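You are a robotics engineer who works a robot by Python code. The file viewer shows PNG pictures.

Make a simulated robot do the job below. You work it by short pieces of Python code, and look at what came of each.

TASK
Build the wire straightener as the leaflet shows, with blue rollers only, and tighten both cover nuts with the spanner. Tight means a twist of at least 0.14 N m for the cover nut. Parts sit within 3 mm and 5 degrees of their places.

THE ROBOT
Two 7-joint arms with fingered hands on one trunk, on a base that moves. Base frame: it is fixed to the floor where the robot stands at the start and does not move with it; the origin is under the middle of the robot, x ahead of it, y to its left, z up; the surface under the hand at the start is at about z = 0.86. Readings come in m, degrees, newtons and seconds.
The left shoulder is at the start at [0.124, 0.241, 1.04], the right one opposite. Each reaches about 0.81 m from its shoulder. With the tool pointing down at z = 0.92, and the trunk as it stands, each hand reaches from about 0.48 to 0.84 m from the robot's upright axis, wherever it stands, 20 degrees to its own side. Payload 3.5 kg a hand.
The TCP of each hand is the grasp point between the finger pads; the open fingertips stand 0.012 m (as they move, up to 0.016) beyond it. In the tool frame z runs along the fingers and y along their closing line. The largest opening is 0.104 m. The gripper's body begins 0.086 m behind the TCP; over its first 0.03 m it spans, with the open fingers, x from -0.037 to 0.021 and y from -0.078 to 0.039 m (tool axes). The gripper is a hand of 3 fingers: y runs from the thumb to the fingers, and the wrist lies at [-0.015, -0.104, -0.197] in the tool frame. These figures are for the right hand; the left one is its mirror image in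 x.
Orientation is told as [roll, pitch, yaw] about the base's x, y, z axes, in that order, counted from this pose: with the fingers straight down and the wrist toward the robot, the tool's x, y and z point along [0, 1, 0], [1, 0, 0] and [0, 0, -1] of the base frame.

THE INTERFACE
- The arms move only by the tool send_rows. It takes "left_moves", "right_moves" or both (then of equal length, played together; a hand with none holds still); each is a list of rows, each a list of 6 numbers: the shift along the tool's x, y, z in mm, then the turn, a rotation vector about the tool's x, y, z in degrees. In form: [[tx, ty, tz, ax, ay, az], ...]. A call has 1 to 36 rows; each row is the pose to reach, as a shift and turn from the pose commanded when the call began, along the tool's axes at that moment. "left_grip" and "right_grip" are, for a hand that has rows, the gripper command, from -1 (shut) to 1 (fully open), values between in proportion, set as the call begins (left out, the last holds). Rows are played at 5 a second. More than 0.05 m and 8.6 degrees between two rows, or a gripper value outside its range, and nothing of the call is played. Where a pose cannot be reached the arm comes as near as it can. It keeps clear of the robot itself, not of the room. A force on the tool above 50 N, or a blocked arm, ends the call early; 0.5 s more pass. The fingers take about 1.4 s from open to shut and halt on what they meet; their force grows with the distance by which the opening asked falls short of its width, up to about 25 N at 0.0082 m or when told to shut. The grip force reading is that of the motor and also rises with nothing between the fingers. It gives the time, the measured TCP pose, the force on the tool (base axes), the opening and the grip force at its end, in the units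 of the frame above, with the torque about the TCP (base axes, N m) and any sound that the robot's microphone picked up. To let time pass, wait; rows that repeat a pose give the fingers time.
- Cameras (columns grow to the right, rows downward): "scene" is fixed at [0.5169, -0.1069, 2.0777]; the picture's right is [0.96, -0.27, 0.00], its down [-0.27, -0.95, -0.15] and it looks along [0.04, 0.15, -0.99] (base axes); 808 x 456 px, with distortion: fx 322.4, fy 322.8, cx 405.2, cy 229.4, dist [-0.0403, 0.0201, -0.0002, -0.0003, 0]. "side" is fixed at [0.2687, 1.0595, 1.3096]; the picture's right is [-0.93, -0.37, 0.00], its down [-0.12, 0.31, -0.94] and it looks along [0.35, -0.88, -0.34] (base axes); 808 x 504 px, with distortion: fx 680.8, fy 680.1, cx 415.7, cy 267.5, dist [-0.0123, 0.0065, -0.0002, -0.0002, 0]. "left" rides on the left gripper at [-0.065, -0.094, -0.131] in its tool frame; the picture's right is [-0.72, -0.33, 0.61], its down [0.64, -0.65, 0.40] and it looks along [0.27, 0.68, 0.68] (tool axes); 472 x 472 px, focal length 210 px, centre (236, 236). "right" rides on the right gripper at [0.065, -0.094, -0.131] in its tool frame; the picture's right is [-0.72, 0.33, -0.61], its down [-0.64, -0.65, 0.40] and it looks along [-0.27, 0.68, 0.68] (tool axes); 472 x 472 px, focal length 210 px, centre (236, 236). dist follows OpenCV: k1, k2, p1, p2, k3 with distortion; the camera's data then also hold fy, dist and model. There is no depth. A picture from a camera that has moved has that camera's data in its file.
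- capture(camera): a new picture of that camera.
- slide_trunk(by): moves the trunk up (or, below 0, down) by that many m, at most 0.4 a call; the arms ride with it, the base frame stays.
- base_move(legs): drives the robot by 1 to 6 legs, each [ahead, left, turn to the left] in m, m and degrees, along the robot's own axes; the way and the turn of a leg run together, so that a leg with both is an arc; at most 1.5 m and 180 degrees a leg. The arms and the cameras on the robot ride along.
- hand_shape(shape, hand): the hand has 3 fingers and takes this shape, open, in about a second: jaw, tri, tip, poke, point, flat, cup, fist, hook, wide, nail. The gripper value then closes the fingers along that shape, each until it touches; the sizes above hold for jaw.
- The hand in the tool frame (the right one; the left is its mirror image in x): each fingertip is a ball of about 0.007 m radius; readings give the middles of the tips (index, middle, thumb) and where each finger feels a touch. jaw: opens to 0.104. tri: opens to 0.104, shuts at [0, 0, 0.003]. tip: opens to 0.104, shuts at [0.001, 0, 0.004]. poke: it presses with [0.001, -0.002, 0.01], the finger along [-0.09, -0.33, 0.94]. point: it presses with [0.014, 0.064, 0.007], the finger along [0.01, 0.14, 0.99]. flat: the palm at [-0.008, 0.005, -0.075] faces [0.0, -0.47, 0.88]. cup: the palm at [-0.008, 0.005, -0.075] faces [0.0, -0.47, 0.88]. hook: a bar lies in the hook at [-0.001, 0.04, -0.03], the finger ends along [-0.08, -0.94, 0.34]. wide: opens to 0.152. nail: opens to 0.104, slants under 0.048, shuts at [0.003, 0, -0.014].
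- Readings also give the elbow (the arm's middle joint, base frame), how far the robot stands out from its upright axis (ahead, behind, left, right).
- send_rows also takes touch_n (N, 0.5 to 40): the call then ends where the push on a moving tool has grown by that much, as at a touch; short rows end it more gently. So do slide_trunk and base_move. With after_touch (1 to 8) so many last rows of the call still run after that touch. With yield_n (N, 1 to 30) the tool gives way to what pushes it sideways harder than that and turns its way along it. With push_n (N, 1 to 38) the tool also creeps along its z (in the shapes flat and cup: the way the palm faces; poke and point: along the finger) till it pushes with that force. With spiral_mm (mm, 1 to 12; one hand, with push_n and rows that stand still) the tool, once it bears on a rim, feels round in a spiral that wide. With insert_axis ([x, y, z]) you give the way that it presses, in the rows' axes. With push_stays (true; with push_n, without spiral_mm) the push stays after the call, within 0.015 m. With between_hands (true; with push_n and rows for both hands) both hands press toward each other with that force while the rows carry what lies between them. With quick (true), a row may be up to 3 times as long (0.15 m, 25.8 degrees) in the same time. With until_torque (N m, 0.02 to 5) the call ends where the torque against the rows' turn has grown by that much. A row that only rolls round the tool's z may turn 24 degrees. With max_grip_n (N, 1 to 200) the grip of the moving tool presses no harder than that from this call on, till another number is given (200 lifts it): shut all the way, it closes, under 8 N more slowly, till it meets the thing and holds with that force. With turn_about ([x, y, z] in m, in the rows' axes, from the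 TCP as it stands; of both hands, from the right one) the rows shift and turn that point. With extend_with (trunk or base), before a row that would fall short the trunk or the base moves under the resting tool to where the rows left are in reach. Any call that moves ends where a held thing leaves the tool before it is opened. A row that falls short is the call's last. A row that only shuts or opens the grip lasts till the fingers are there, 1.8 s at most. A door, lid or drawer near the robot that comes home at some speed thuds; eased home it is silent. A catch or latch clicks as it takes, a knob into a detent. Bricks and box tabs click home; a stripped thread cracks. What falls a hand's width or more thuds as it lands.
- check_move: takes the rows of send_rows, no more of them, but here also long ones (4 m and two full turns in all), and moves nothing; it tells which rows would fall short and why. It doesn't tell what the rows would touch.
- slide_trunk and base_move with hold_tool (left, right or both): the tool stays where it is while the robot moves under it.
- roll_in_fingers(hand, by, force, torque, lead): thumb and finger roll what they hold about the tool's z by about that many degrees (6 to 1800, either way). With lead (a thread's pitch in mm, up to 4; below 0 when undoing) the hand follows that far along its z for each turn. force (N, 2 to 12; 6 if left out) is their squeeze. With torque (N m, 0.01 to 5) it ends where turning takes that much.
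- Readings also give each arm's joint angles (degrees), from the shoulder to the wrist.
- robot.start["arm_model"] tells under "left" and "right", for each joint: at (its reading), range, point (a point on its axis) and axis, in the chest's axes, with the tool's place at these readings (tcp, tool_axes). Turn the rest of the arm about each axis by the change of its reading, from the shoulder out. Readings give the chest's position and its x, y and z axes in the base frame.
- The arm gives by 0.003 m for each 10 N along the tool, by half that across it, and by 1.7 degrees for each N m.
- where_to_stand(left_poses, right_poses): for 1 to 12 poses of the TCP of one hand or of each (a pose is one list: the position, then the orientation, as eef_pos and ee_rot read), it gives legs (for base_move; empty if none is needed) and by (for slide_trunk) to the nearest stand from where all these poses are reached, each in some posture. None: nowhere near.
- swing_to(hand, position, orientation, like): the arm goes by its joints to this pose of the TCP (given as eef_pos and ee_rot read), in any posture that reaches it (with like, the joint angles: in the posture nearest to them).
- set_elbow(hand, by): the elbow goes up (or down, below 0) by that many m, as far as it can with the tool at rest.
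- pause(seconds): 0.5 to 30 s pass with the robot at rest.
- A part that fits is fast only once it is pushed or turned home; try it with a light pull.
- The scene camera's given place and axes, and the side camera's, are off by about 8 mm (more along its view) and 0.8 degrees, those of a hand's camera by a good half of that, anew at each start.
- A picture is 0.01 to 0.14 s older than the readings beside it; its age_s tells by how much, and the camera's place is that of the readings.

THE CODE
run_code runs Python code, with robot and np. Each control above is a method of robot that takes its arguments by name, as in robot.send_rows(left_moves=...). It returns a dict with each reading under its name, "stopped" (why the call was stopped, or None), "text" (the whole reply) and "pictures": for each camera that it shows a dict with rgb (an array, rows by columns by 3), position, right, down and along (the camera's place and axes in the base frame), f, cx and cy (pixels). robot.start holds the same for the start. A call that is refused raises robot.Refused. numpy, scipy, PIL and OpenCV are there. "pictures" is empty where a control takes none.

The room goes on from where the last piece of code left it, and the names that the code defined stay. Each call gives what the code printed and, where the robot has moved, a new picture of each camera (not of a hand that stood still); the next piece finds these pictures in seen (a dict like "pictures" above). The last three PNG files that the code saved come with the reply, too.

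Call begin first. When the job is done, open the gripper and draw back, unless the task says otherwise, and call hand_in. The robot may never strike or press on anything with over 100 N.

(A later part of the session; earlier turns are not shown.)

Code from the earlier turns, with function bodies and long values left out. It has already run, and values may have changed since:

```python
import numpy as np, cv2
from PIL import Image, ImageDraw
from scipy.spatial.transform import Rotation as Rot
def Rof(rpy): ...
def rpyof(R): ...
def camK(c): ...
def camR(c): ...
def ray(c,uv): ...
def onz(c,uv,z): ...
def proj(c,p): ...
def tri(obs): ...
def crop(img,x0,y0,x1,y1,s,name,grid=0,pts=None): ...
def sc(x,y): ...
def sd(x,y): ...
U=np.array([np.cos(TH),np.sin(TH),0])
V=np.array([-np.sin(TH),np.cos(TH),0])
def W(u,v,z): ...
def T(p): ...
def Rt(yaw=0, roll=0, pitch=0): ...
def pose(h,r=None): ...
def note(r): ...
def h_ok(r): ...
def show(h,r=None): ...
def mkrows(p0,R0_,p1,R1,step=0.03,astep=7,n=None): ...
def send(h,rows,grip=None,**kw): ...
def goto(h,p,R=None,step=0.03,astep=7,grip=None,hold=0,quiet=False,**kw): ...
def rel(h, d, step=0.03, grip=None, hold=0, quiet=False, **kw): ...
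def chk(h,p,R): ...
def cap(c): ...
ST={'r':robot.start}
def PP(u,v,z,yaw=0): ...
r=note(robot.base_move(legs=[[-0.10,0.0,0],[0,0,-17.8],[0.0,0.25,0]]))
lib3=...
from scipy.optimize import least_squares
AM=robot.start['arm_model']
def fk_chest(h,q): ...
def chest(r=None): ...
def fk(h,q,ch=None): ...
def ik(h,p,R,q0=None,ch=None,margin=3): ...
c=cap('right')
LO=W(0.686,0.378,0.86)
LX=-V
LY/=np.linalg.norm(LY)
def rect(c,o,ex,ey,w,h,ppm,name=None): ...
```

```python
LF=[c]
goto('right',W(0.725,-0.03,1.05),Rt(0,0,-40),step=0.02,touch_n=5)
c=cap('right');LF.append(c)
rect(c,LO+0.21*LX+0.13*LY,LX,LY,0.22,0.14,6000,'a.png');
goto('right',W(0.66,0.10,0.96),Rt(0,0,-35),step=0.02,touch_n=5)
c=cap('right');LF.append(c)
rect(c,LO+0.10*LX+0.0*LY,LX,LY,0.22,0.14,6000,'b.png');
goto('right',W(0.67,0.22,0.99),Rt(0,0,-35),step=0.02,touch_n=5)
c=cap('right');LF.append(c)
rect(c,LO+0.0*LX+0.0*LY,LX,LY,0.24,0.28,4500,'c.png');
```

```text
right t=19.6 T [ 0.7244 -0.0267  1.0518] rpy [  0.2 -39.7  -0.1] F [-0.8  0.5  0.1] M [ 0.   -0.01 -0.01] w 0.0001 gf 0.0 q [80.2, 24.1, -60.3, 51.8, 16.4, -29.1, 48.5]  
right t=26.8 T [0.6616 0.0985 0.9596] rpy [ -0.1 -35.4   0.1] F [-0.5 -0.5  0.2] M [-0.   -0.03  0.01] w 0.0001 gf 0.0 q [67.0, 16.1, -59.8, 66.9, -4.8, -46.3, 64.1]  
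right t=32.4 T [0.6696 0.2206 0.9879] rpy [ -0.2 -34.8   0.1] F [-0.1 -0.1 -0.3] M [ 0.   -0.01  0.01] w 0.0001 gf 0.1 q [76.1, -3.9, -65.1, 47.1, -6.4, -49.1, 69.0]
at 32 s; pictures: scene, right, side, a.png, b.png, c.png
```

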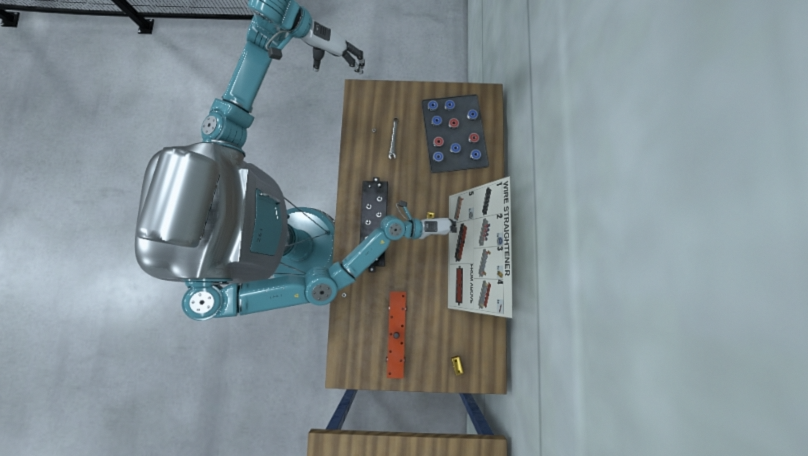

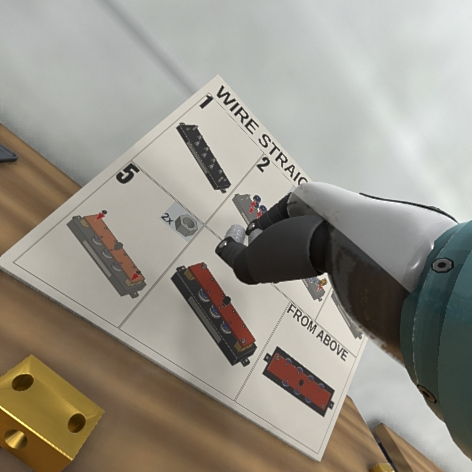

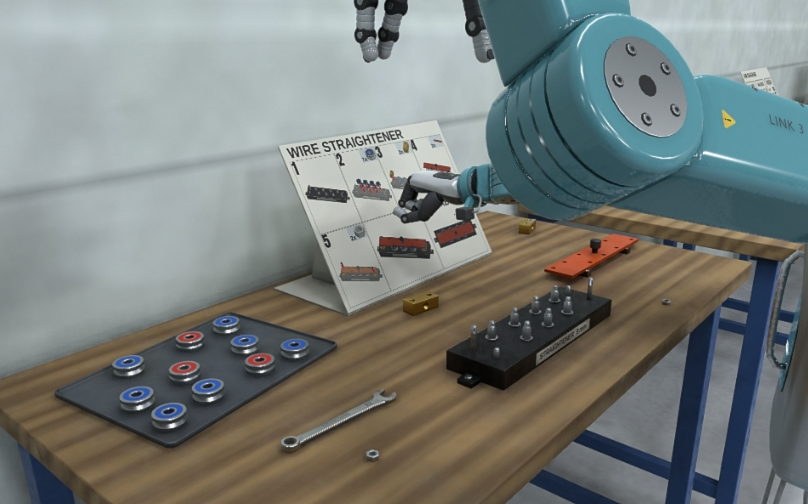

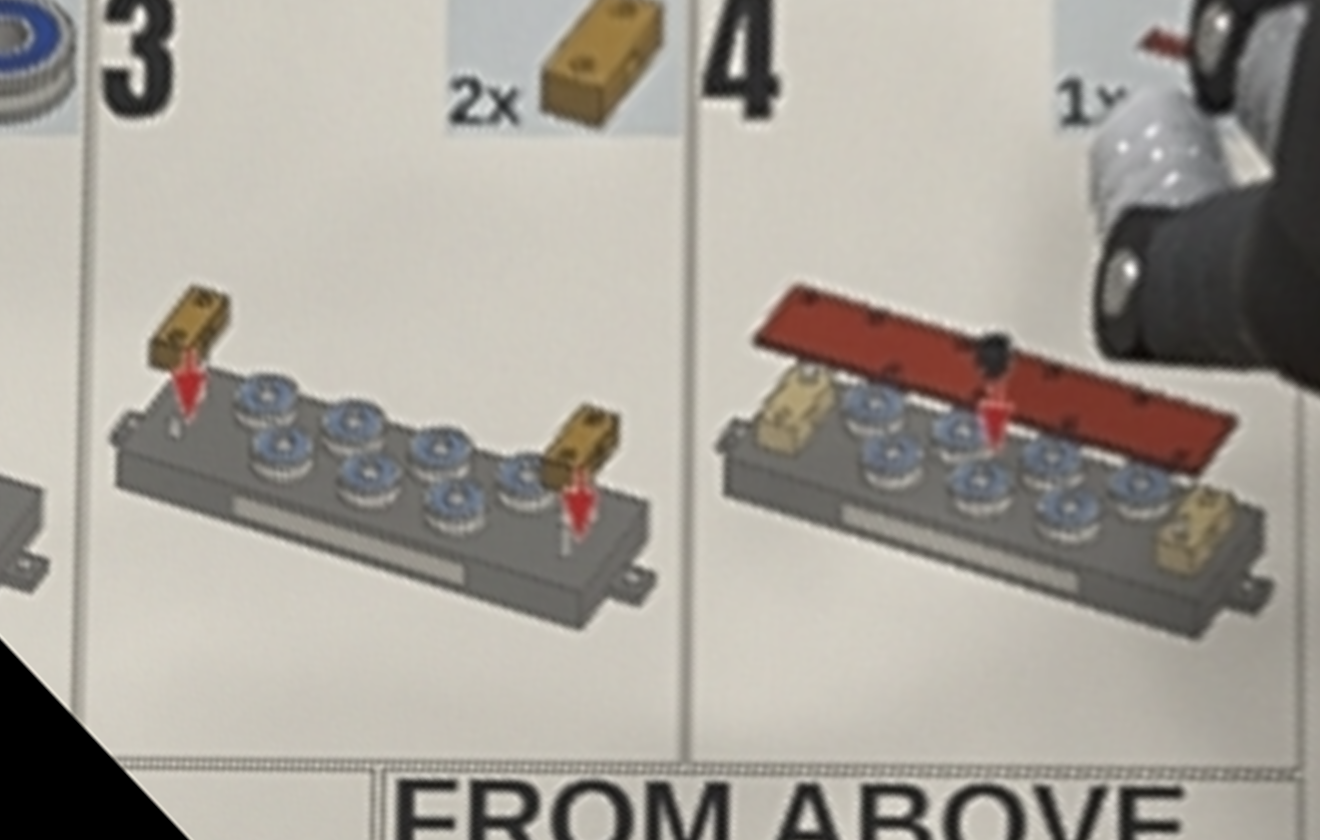

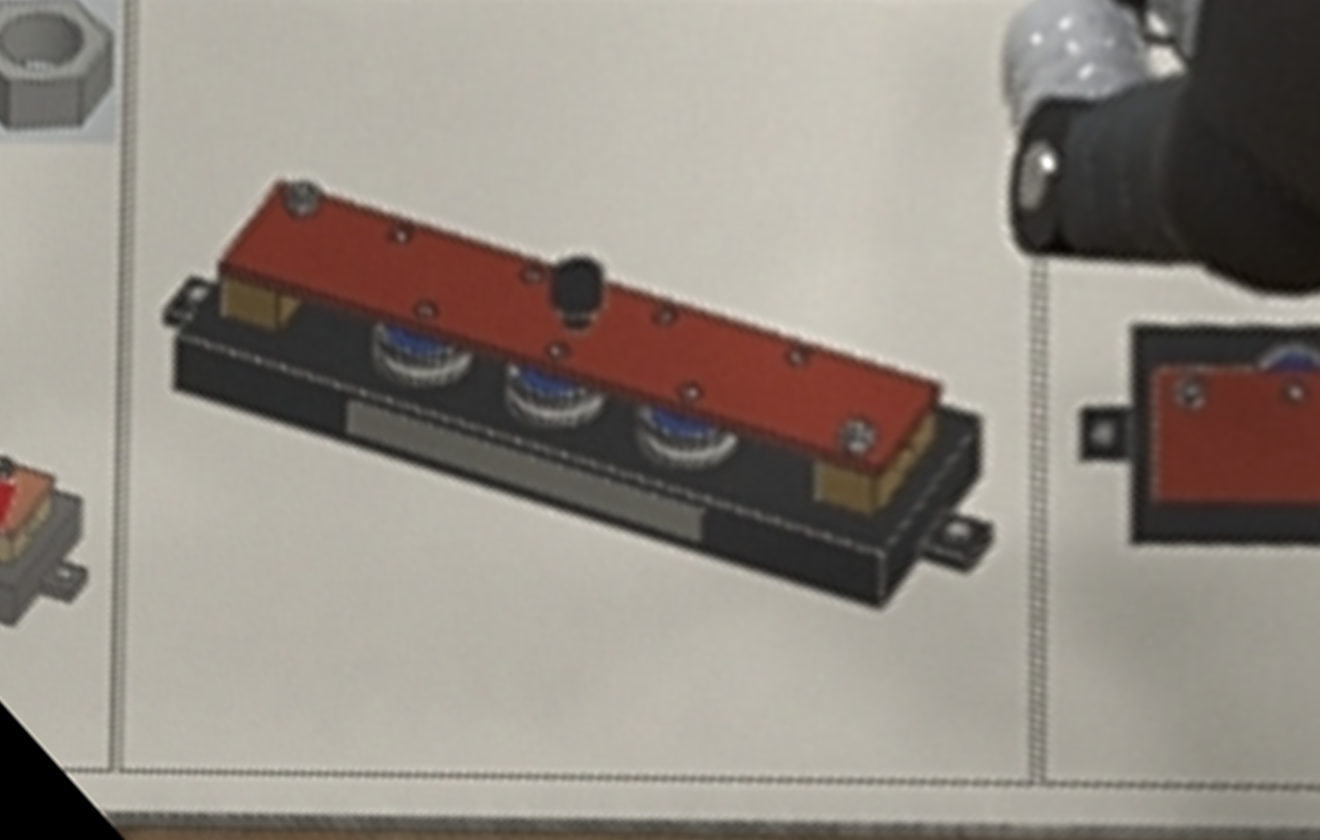

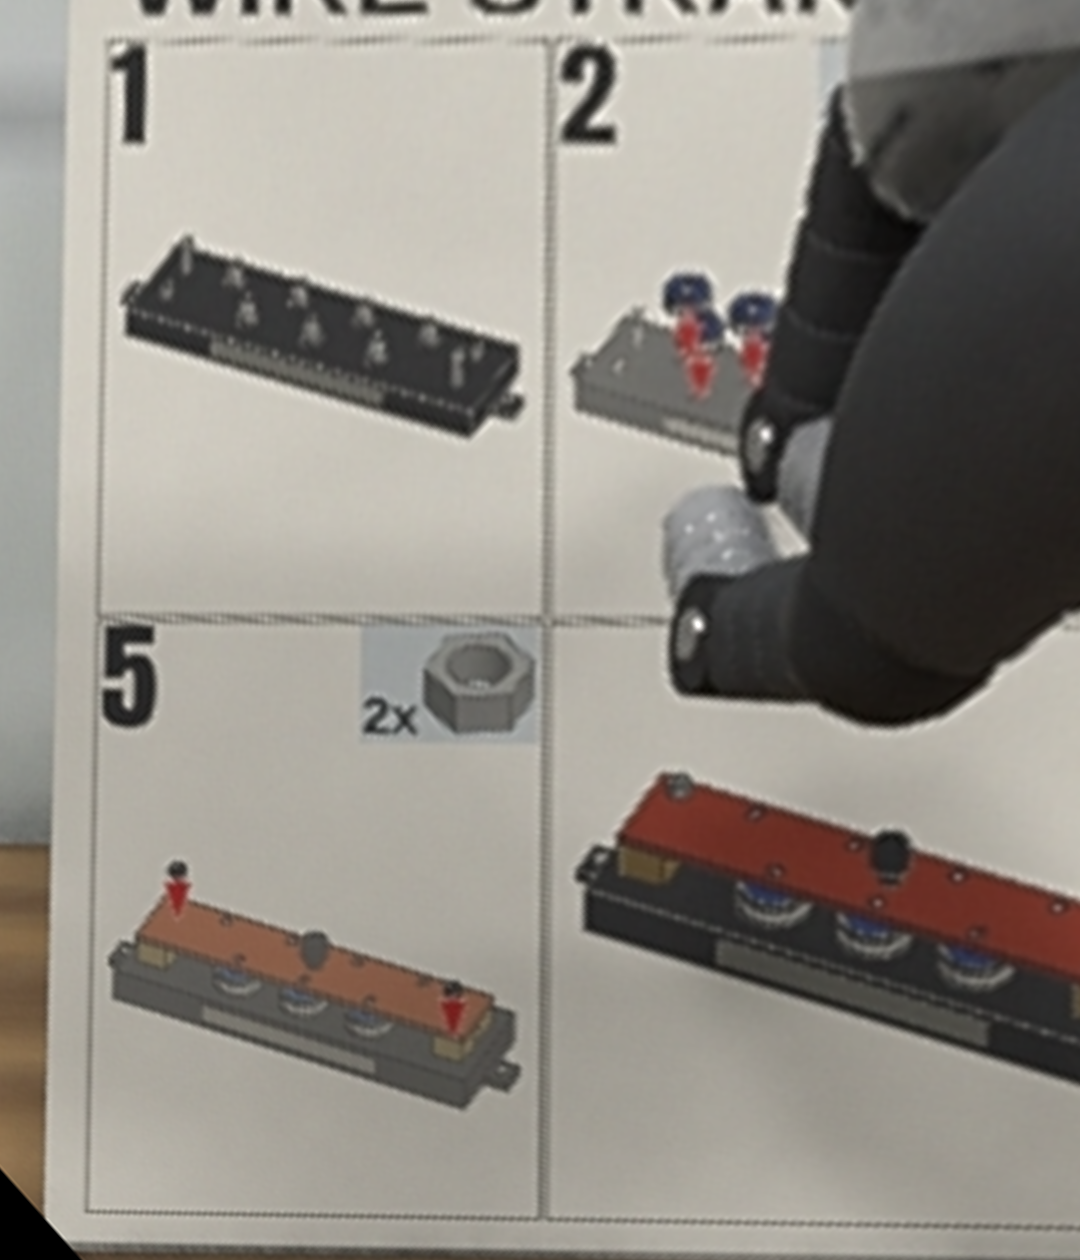

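```python
goto('right',W(0.55,0.12,1.06),Rt(0,0,-10),step=0.04)
print(T(chest()[0]),chest()[0])
for h in ('right','left'):
  for (u,v,z) in [(0.39,0.13,0.92),(0.39,0.26,0.92),(0.39,0.39,0.92),(0.39,0.26,1.0)]:
    s=''
    for yaw in range(-120,121,20):
        q,e=ik(h,W(u,v,z),Rt(yaw)); s+=' %d:%s'%(yaw,'%d'%q[5] if e<1 else 'x')
    print(h,u,v,z,s)
```

```text
right t=33.9 T [0.5486 0.1198 1.0608] rpy [  0.1 -10.1   0. ] F [ 0.2  0.1 -0.6] M [-0.01 -0.01  0.01] w 0.0001 gf 0.0 q [79.4, 18.6, -53.6, 88.3, 30.6, -88.9, 48.6]  
[-0.0449  0.2213  1.1936] [0.0241 0.2245 1.1936]
right 0.39 0.13 0.92  -120:x -100:x -80:-111 -60:-111 -40:-111 -20:-108 0:-99 20:-84 40:-74 60:-71 80:-79 100:-86 120:-89
right 0.39 0.26 0.92  -120:x -100:x -80:-111 -60:-111 -40:-111 -20:-111 0:-101 20:-90 40:-78 60:-72 80:-75 100:-81 120:-87
right 0.39 0.39 0.92  -120:x -100:x -80:x -60:x -40:x -20:x 0:-92 20:-79 40:-68 60:-63 80:-62 100:-72 120:x
right 0.39 0.26 1.0  -120:x -100:x -80:-111 -60:-111 -40:-111 -20:-111 0:-105 20:-96 40:-88 60:-82 80:-85 100:-89 120:-92
left 0.39 0.13 0.92  -120:-83 -100:-67 -80:-57 -60:-59 -40:-68 -20:-81 0:-91 20:-95 40:-111 60:x 80:x 100:x 120:x
left 0.39 0.26 0.92  -120:-87 -100:-74 -80:-63 -60:-60 -40:-63 -20:-78 0:-93 20:-100 40:-111 60:-111 80:-111 100:-108 120:x
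left 0.39 0.39 0.92  -120:-90 -100:-79 -80:-66 -60:-57 -40:-66 -20:-72 0:-85 20:-99 40:-108 60:-111 80:-111 100:-111 120:x
left 0.39 0.26 1.0  -120:-92 -100:-81 -80:-71 -60:-66 -40:-72 -20:-85 0:-95 20:-104 40:-110 60:-111 80:-111 100:-111 120:-102
at 34 s; pictures: scene, right, side
```

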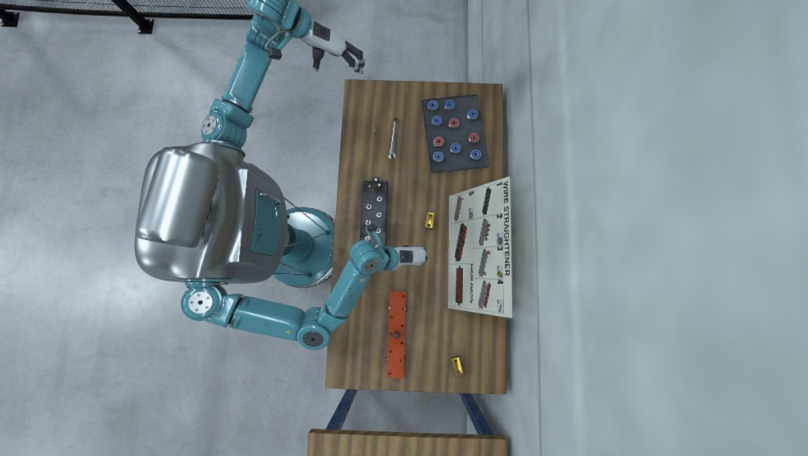

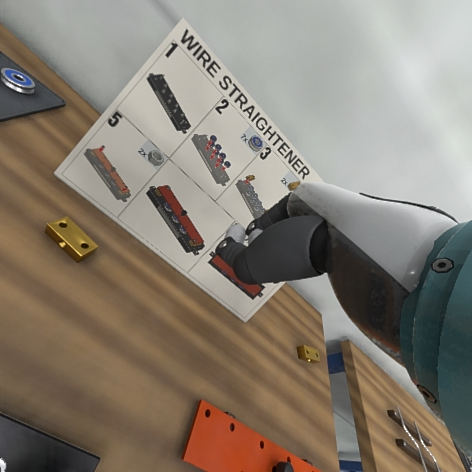

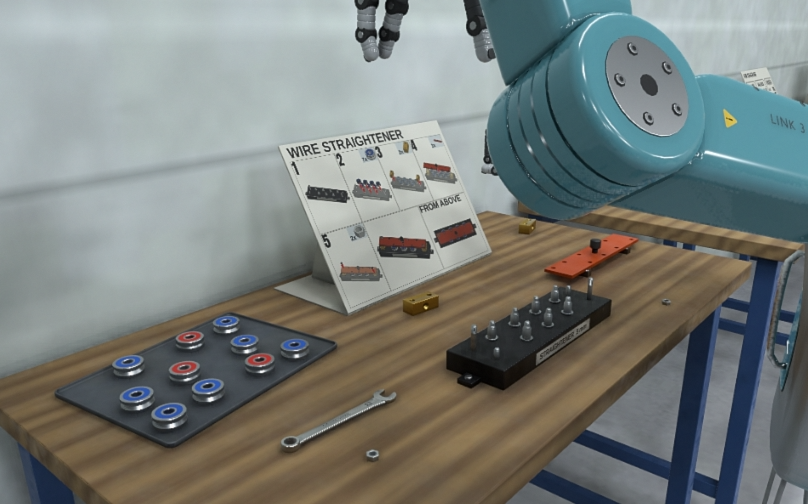

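```python
VIEWS={'left':[],'right':[]}
def snap(h,tag=''):
    r=robot.capture(camera=h); c=dict(r['pictures'][h]); 
    if h+'_eef_pos' in r: note(r)
    c['tp'],c['tR']=pose(h); c['tag']=tag; c['h']=h; c['q']=ST['r'][h+'_joint angles']
    VIEWS[h].append(c); return c
def mont(ims,name,cols=3,s=1):
    ims=[np.array(i['rgb'] if isinstance(i,dict) else i) for i in ims]
    H=max(i.shape[0] for i in ims);Wd=max(i.shape[1] for i in ims)
    rows=(len(ims)+cols-1)//cols; M=np.zeros((rows*H,cols*Wd,3),np.uint8)
    for k,i in enumerate(ims): M[(k//cols)*H:(k//cols)*H+i.shape[0],(k%cols)*Wd:(k%cols)*Wd+i.shape[1]]=i
    im=Image.fromarray(M)
    if s!=1: im=im.resize((int(im.width*s),int(im.height*s)),Image.LANCZOS)
    im.save(name)
for (u,v,z,yaw,ro,pi) in [(0.45,0.14,1.0,0,0,0),(0.43,0.14,0.97,0,0,0),(0.43,0.22,0.97,0,0,0),(0.42,0.30,0.97,0,0,0),(0.42,0.30,0.97,30,0,0),(0.40,0.30,0.97,60,0,0),(0.40,0.30,0.97,95,0,0),(0.42,0.20,0.97,95,0,0),(0.42,0.15,0.97,50,0,0)]:
    goto('right',W(u,v,z),Rt(yaw,ro,pi),step=0.03,hold=2); snap('right')
mont(VIEWS['right'],'a.png')
print(robot.capture(camera='right')['text'])
```

```text
right t=35.2 T [0.4502 0.1419 1.0004] rpy [-0.1  0.1 -0.2] F [ 0.7 -0.3  0.5] M [ 0.    0.02 -0.01] w 0.0001 gf 0.1 q [71.4, 20.2, -55.7, 104.8, 33.8, -102.2, 58.8]  
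right t=36.1 T [0.4317 0.1396 0.9727] rpy [-0.2  0.   0.3] F [-0.5  0.2 -0.3] M [-0.01  0.02 -0.02] w 0.0001 gf 0.1 q [67.7, 22.9, -58.4, 109.8, 32.0, -100.7, 61.9]  
right t=37.3 T [0.427  0.2162 0.9694] rpy [-0.1  0.1 -0.3] F [ 0.5 -1.3  0.2] M [-0.02 -0.02 -0.02] w 0.0001 gf 0.1 q [72.1, 10.5, -65.1, 101.0, 29.7, -102.1, 68.5]  
right t=38.4 T [0.421  0.3015 0.9686] rpy [ 0.3 -0.1  0.3] F [-0.6  0.2  0.8] M [ 0.02  0.03 -0.03] w 0.0001 gf 0.0 q [78.5, -2.5, -72.9, 87.9, 31.6, -99.0, 75.4]  
right t=39.9 T [0.4204 0.3015 0.9697] rpy [ 0.  -0.4 29.7] F [-0.5 -0.7  0.4] M [ 0.   -0.01  0.02] w 0.0001 gf 0.0 q [78.9, 6.1, -71.9, 92.3, 42.6, -81.2, 48.6]  
right t=41.4 T [0.4018 0.2993 0.9708] rpy [-0.1  0.1 60.2] F [0.2 1.  0.7] M [ 0.01  0.03 -0.02] w 0.0001 gf 0.1 q [78.6, 10.7, -69.4, 91.4, 61.7, -70.5, 14.1]  
right t=42.9 T [0.3998 0.301  0.9703] rpy [ 0.2 -0.2 95.2] F [-0.4  0.2  0.4] M [-0.02 -0.02 -0.01] w 0.0001 gf 0.1 q [79.5, 5.7, -65.2, 73.2, 86.5, -74.7, -35.4]  
right t=44.4 T [0.4173 0.1978 0.9689] rpy [ 0.2  0.3 94.9] F [ 0.2 -0.4 -0.5] M [-0.01 -0.    0.  ] w 0.0001 gf 0.1 q [77.8, 20.1, -61.9, 80.0, 91.8, -78.8, -42.3]  
right t=46.3 T [0.4211 0.1526 0.9705] rpy [ 0.2 -0.1 49.8] F [ 0.   0.6 -0.5] M [0.   0.03 0.  ] w 0.0001 gf 0.1 q [74.3, 33.8, -63.5, 104.8, 64.9, -70.6, 14.4]  
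taken
at 46 s; pictures: scene, right, side, a.png
```

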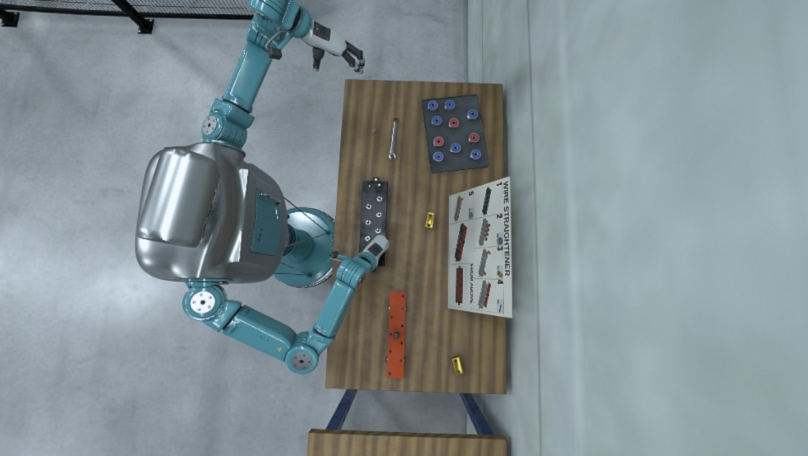

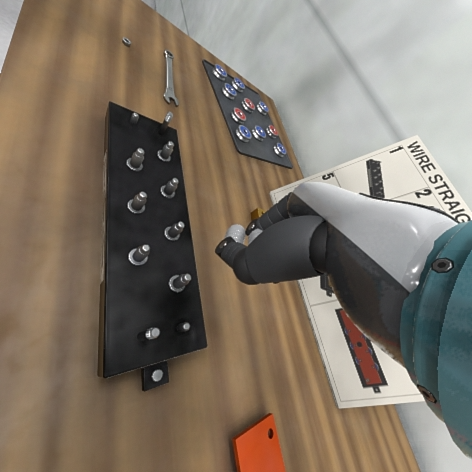

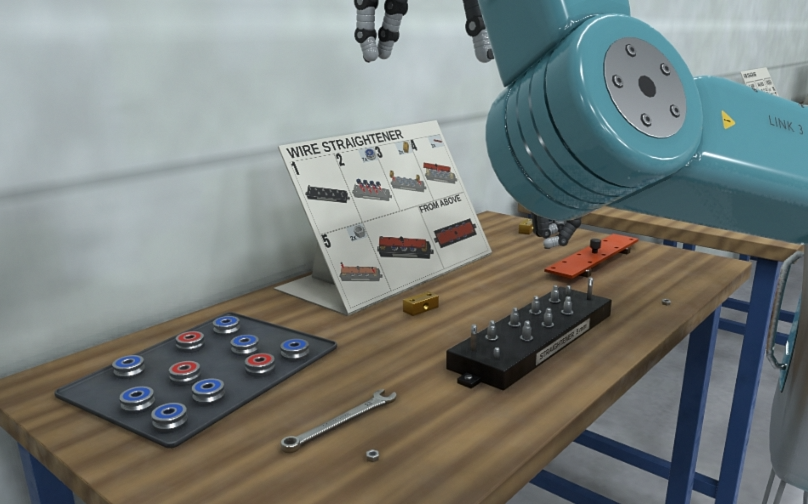

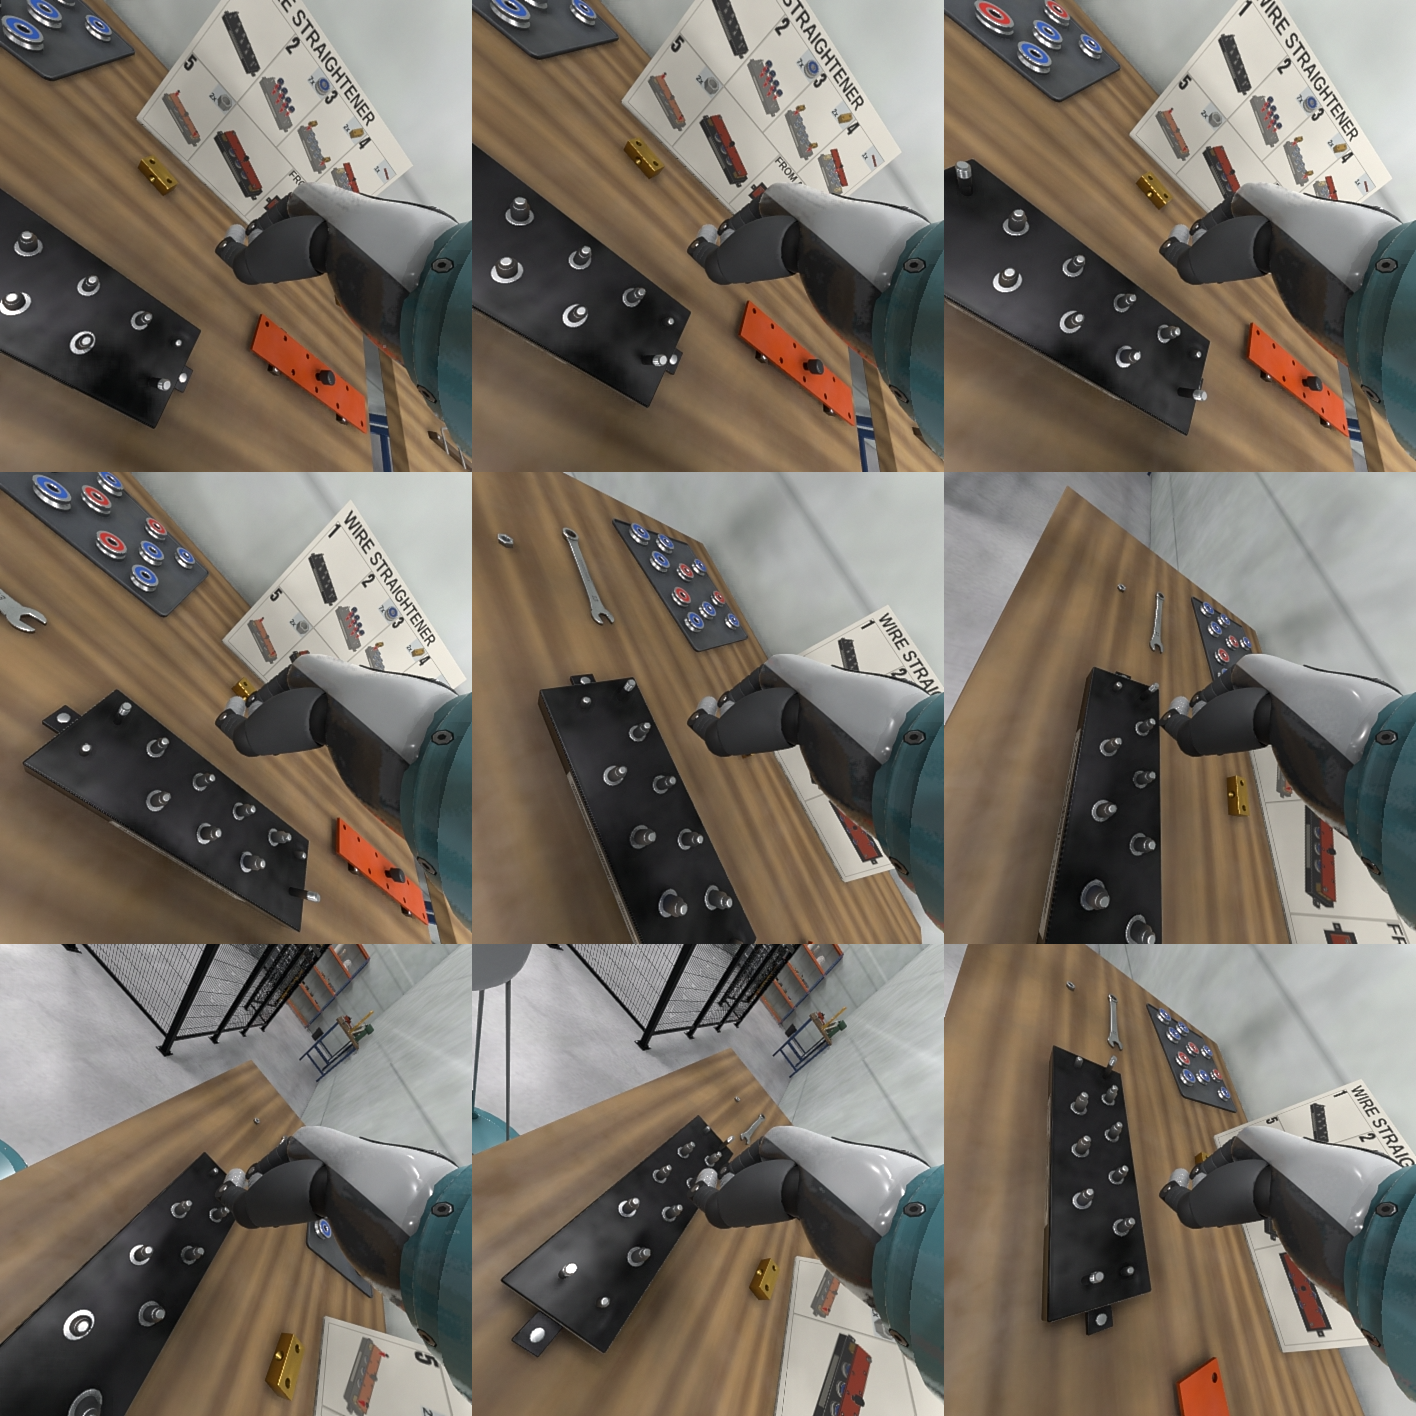

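```python
for c in VIEWS['right']:
    p,R,_=fk('right',c['q']); 
    print((p-c['tp'])*1000, Rot.from_matrix(R@c['tR'].T).as_rotvec(degrees=True), c['tR'].T@(c['position']-c['tp']), (camR(c)@c['tR'])[2])
def top(c,u0,u1,v0,v1,z,ppm,name=None):
    # picture right = -v, picture up = +u
    return rect(c,W(u0,v1,z),-V,U,v1-v0,u1-u0,ppm,name)
mont([top(VIEWS['right'][i],0.32,0.47,0.07,0.46,0.889,2000) for i in range(9)],'a.png',cols=2)
crop(VIEWS['right'][1],0,150,240,420,5,'b.png',grid=20)
crop(VIEWS['right'][4],60,180,300,472,5,'c.png',grid=20);
```

```text
[-0.0143 -1.396  -0.8255] [-0.0098  0.009   0.0187] [ 0.0644 -0.0911 -0.131 ] [-0.2677  0.6843  0.6783]
[-0.915  -0.5217 -2.4702] [ 0.1445 -0.0413  0.0029] [ 0.0644 -0.0925 -0.1288] [-0.2667  0.686   0.677 ]
[-0.0102  1.3551 -0.6338] [ 0.0976 -0.058   0.158 ] [ 0.0653 -0.0931 -0.13  ] [-0.2671  0.6852  0.6776]
[-1.0928  1.0291  0.8095] [-0.1183 -0.0969 -0.014 ] [ 0.067  -0.0951 -0.1314] [-0.2698  0.6855  0.6762]
[ 0.2438 -0.5904  0.8884] [-0.1396 -0.0266 -0.0357] [ 0.0651 -0.0912 -0.131 ] [-0.2684  0.6841  0.6782]
[-1.049   0.3414  1.3505] [ 0.011  -0.0596 -0.0212] [ 0.064  -0.0927 -0.1313] [-0.2686  0.6836  0.6786]
[-1.0118 -0.7953  0.3018] [ 0.0069  0.0471 -0.0253] [ 0.0648 -0.0938 -0.1307] [-0.2683  0.6843  0.6781]
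[-1.0202 -0.9348  2.1032] [ 0.0252 -0.0598  0.0999] [ 0.0637 -0.0951 -0.1319] [-0.2672  0.6853  0.6776]
[-0.3756 -0.5469  0.6567] [ 0.0057 -0.0242 -0.2326] [ 0.0651 -0.0941 -0.1326] [-0.2703  0.6842  0.6773]
at 46 s; pictures: a.png, b.png, c.png
```

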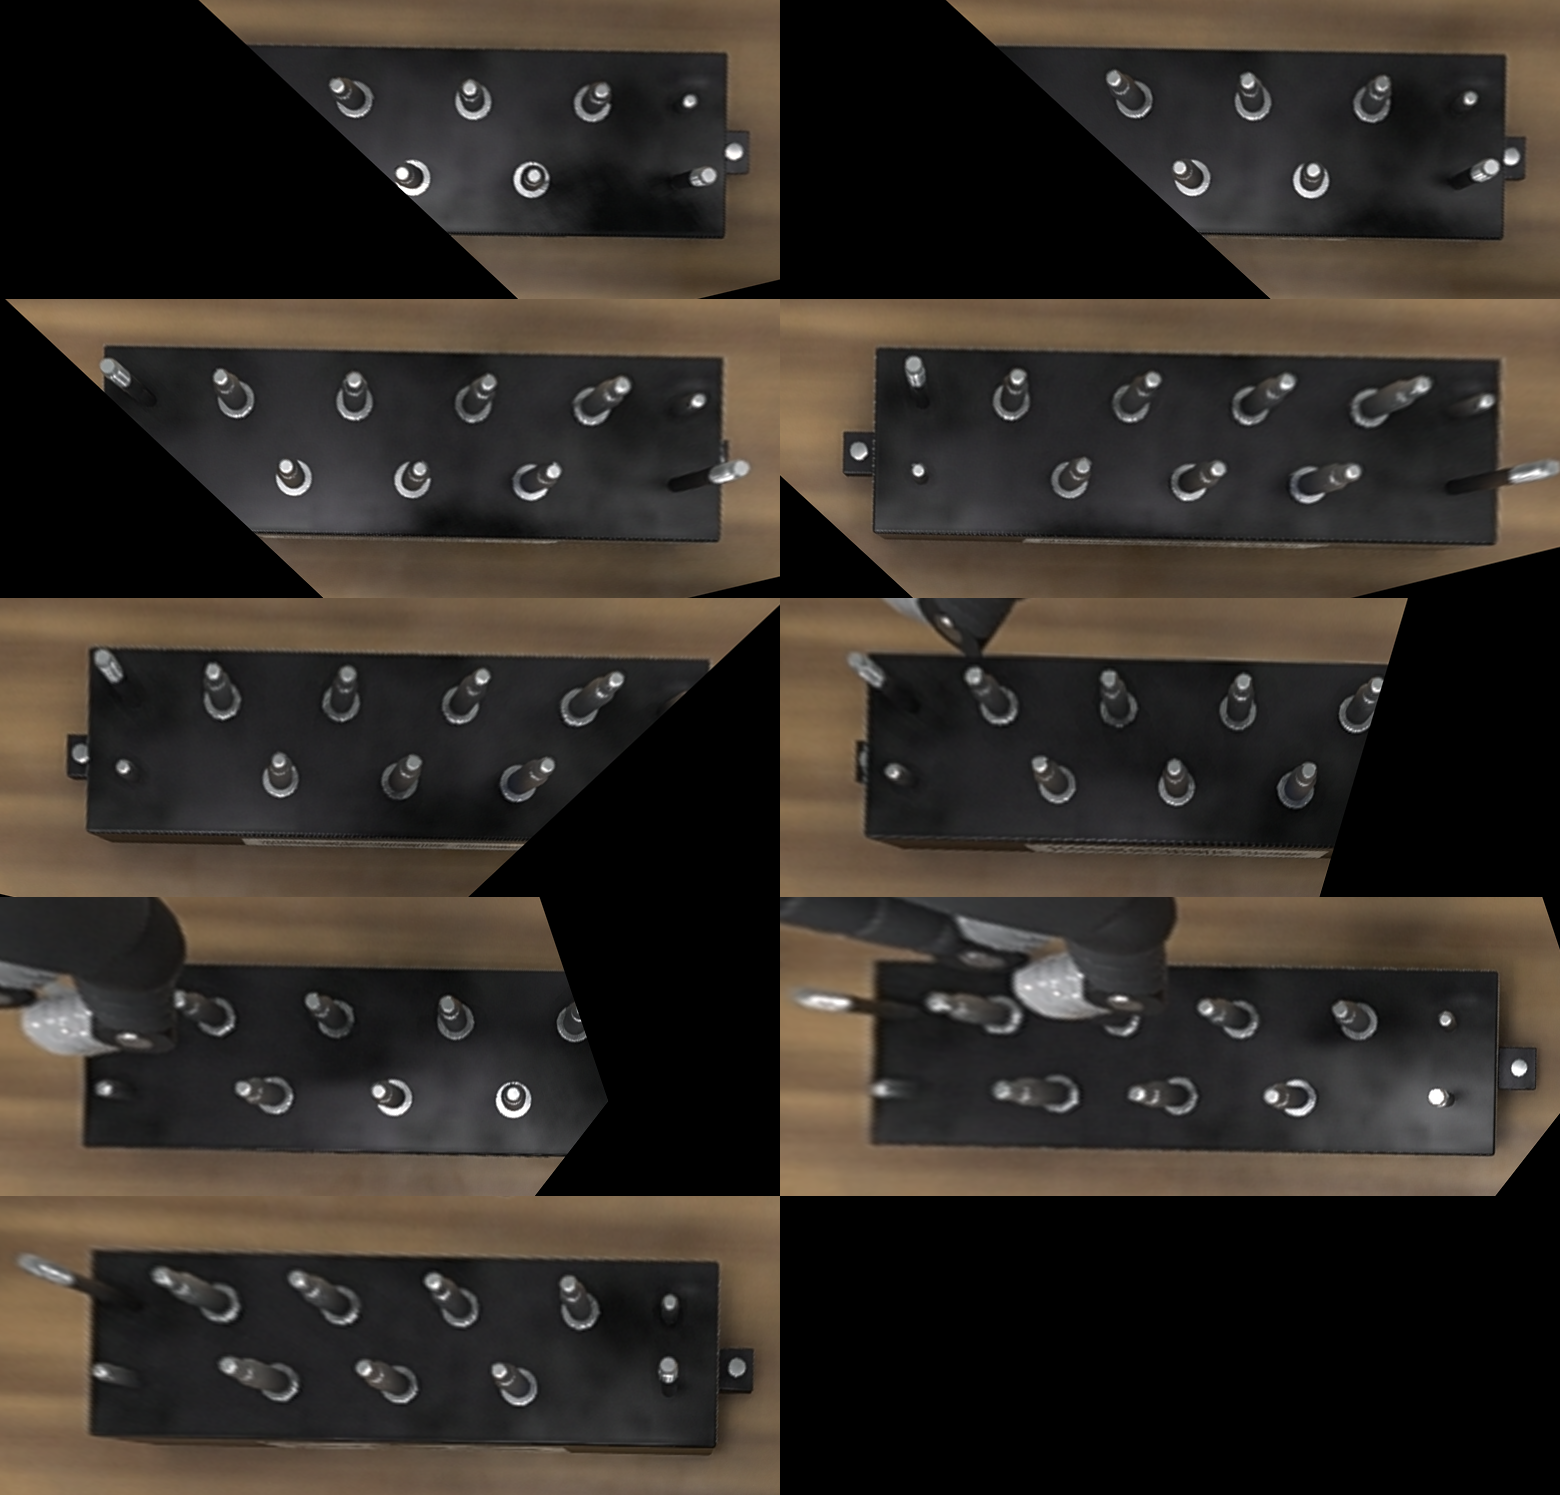

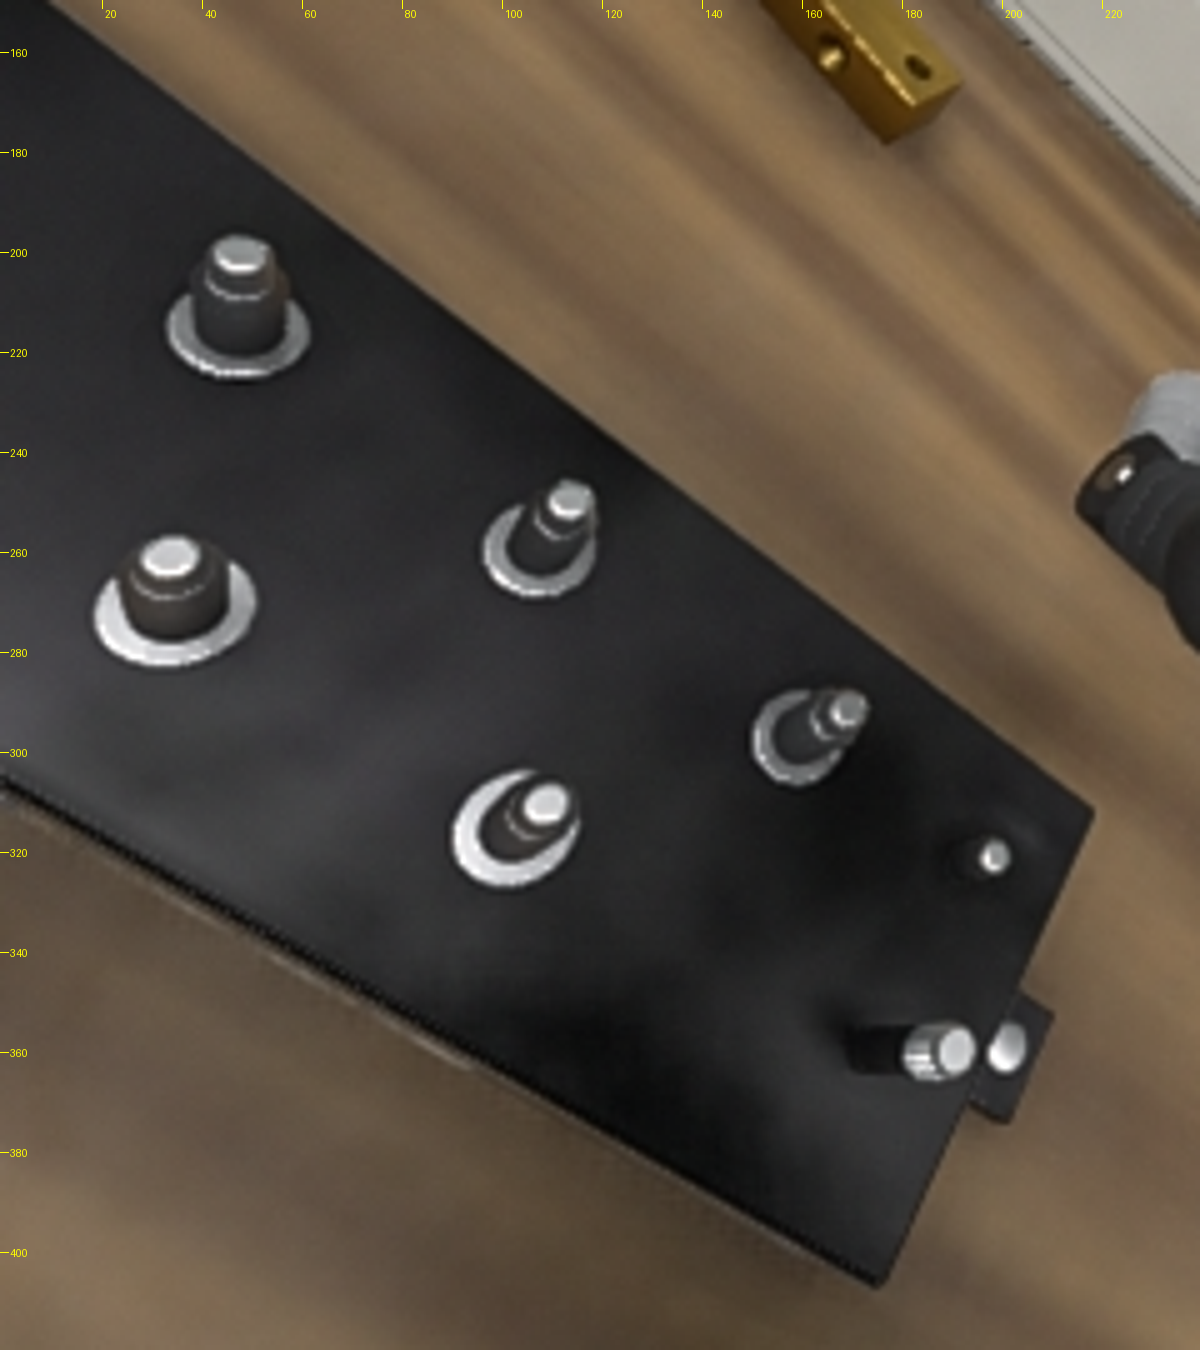

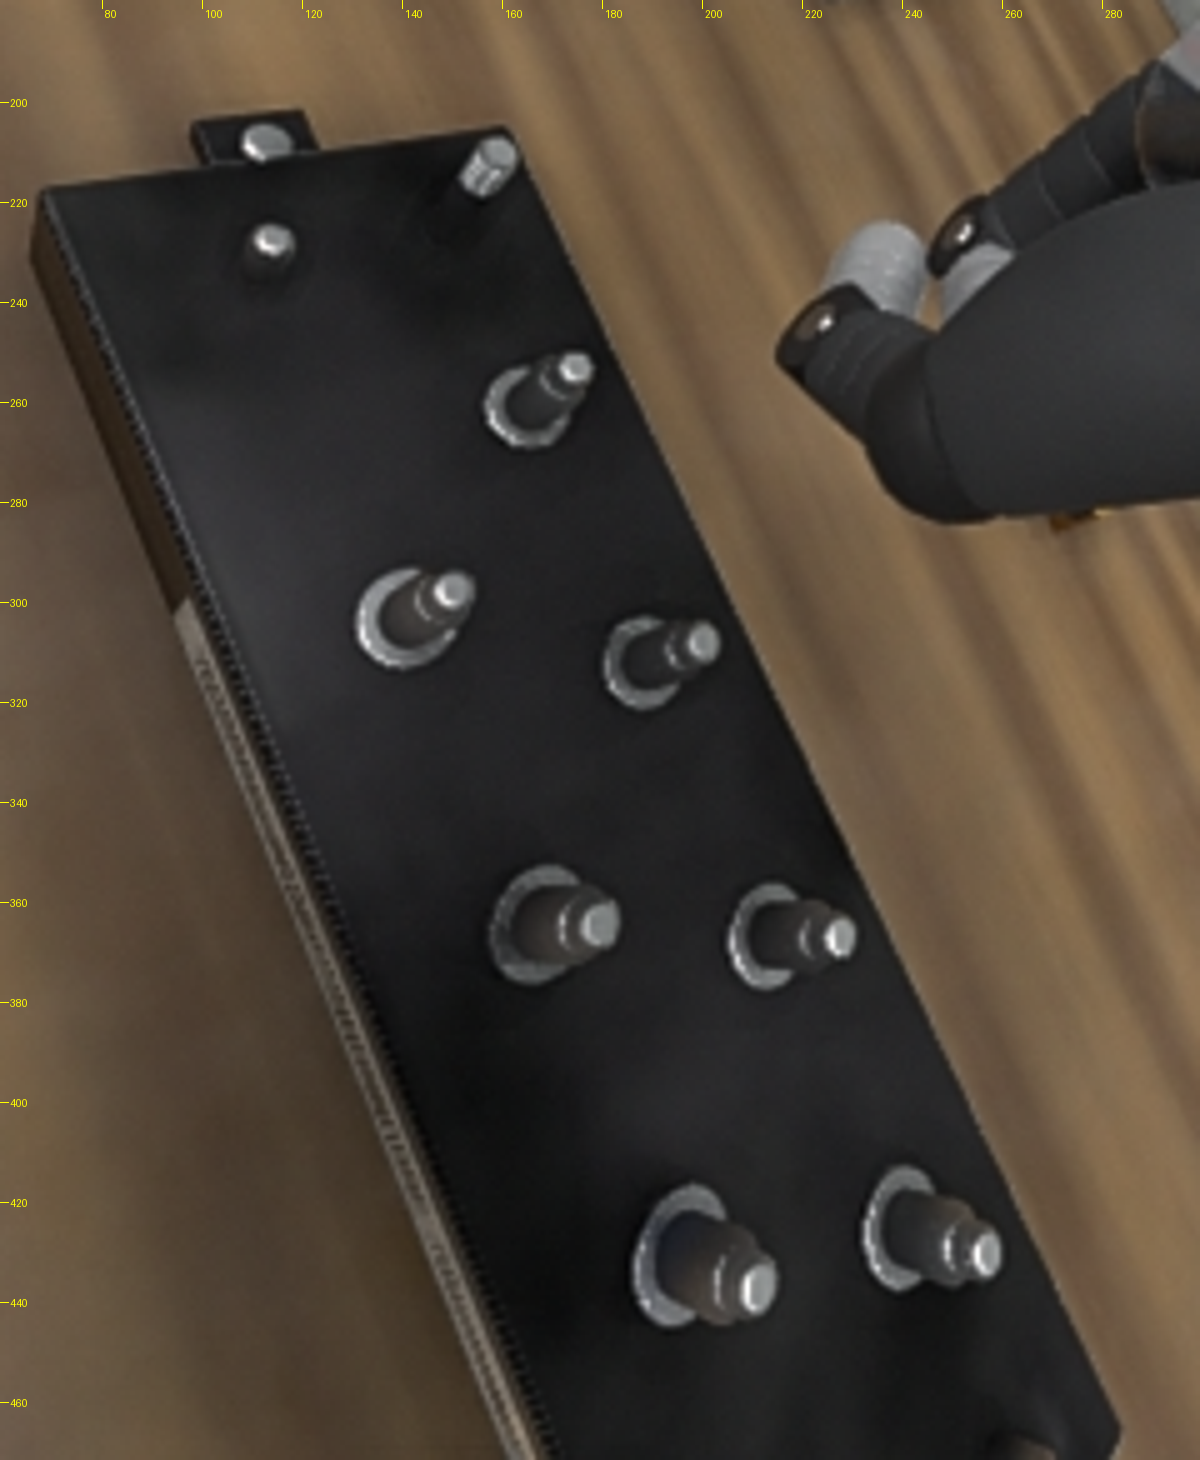

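```python
def meanR(Rs): return Rot.from_matrix(np.array(Rs)).mean().as_matrix()
allr=VIEWS['right']
MR={'right':meanR([c['tR'].T@camR(c).T for c in allr])}
MP={'right':np.mean([c['tR'].T@(c['position']-c['tp']) for c in allr],0)}
print(MR,MP)
def tcp_from_cam(c,h):
    Rc=camR(c).T; u_,s_,vt=np.linalg.svd(Rc); Rc=u_@vt
    R=Rc@MR[h].T; return c['position']-R@MP[h],R
for c in allr:
    p,R=tcp_from_cam(c,'right'); pf,Rf,_=fk('right',c['q'])
    print((p-pf)*1000,Rot.from_matrix(R@Rf.T).as_rotvec(degrees=True))
for k in range(6):
    s=1 if k%2==0 else -1
    r=send('right',[[0,10*s,0,0,0,0]]*3)
    c=r['pictures']['right']; p,R=tcp_from_cam(c,'right'); c2=cap('right'); p2,_=tcp_from_cam(c2,'right')
    print(T(pose('right')[0])*1000,T(p)*1000,T(p2)*1000,T(fk('right',r['right_joint angles'])[0])*1000,rpyof(R),r['right_ee_rot'],r['chest position'])
```

```text
{'right': array([[-0.7196, -0.6405, -0.2682],
       [ 0.3253, -0.6522,  0.6847],
       [-0.6135,  0.4055,  0.6777]])} {'right': array([ 0.0649, -0.0932, -0.131 ])}
[1.7687 0.3488 0.7507] [-0.0213  0.0848  0.0809]
[1.7727 0.0214 0.3769] [-0.0923 -0.0606  0.046 ]
[ 0.4286 -0.8387 -0.3823] [-0.075   0.0321 -0.0915]
[-0.0444  1.2998 -0.1022] [-0.0015  0.0494 -0.02  ]
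[ 1.5865  1.1063 -0.8311] [0.05   0.0823 0.0998]
[ 1.7515 -0.7918 -1.2395] [ 0.0228  0.1546 -0.0987]
[ 0.8857  0.1343 -0.6444] [-0.0151  0.0009 -0.0256]
[ 1.6778 -1.0335 -1.1584] [-0.0223  0.0493  0.0012]
[-0.5072 -0.0828  1.0695] [ 0.0121 -0.0025  0.0561]
Traceback (most recent call last):
  File "code11", line 16, in <module>
    c=r['pictures']['right']; p,R=tcp_from_cam(c,'right'); c2=cap('right'); p2,_=tcp_from_cam(c2,'right')
      ~~~~~~~~~~~~~^^^^^^^^^
KeyError: 'right'
at 47 s; pictures: scene, right, side
```

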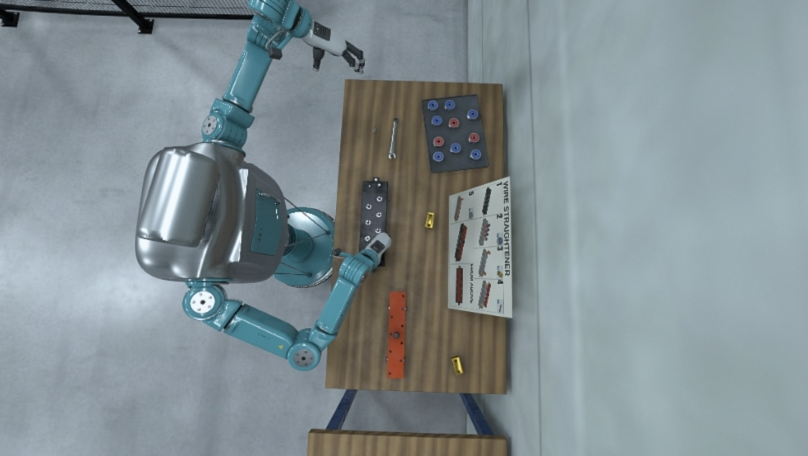

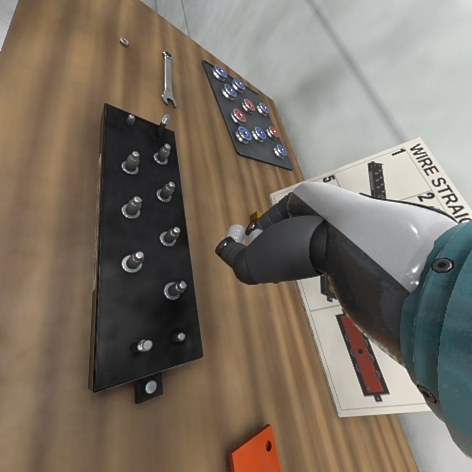

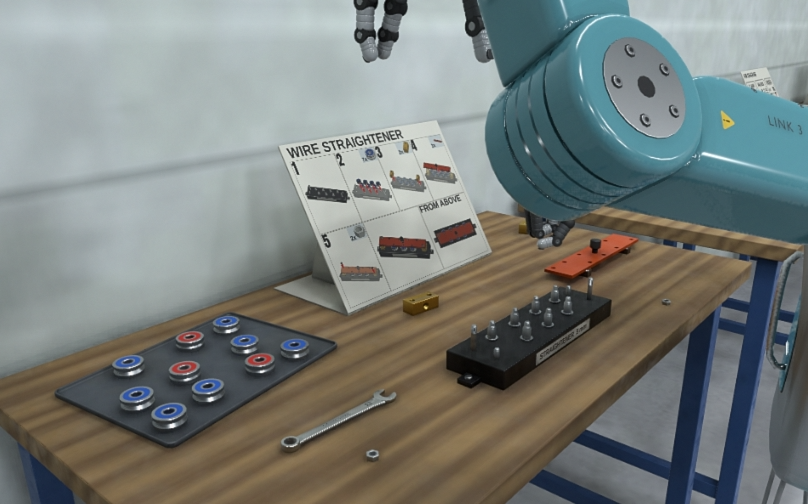

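```python
for k in range(8):
    s=-1 if k%2==0 else 1
    r=send('right',[[0,10*s,0,0,0,0]]*3)
    c=cap('right'); p,R=tcp_from_cam(c,'right'); c2=cap('right'); p2,_=tcp_from_cam(c2,'right')
    print(np.round(T(pose('right')[0])*1000,1),np.round(T(p)*1000,1),np.round(T(p2)*1000,1),np.round(T(fk('right',r['right_joint angles'])[0])*1000,1),np.round(rpyof(R),2),r['right_ee_rot'],r['chest position'])
```

```text
[420.7 152.3 970. ] [421.5 152.5 970. ] [421.5 152.5 970. ] [421. 152. 971.] [ 0.16 -0.02 32.19] [0.3, 0.0, 32.2] [0.0248, 0.2247, 1.193]
[426.5 160.3 971.3] [425.7 159.  970.5] [425.7 159.  970.5] [425.8 159.  971.1] [ 0.05 -0.03 32.16] [0.3, 0.0, 32.2] [0.0245, 0.2245, 1.1931]
[419.7 152.2 971. ] [420.6 153.  970.9] [420.6 153.  970.9] [420.1 152.3 971.2] [ 0.13  0.01 32.13] [0.2, -0.1, 32.2] [0.0246, 0.2247, 1.193]
[427.6 159.  970.1] [427.  158.6 969.8] [427.  158.6 969.8] [426.6 159.9 970.8] [ 0.11  0.02 32.16] [0.3, 0.0, 32.2] [0.0244, 0.2245, 1.1931]
[420.5 152.2 971.4] [420.  152.4 969.6] [420.  152.4 969.6] [419.7 152.  970.4] [ 0.17 -0.06 32.14] [0.3, 0.0, 32.2] [0.0245, 0.2245, 1.1931]
[425.5 158.2 970.9] [426.  159.4 971.8] [426.  159.4 971.8] [425.8 159.  971.4] [ 0.19 -0.02 32.15] [0.3, 0.0, 32.2] [0.0245, 0.2245, 1.193]
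[418.6 152.6 971.8] [420.7 153.  971.5] [420.7 153.  971.5] [419.4 153.6 971.1] [ 0.06 -0.06 32.11] [0.2, -0.1, 32.2] [0.0247, 0.2247, 1.193]
[428.8 160.5 971.5] [426.5 159.7 971.1] [426.5 159.7 971.1] [427.4 160.7 971.5] [ 0.13  0.02 32.16] [0.3, 0.0, 32.2] [0.0244, 0.2245, 1.1931]
at 53 s; pictures: scene, side
```

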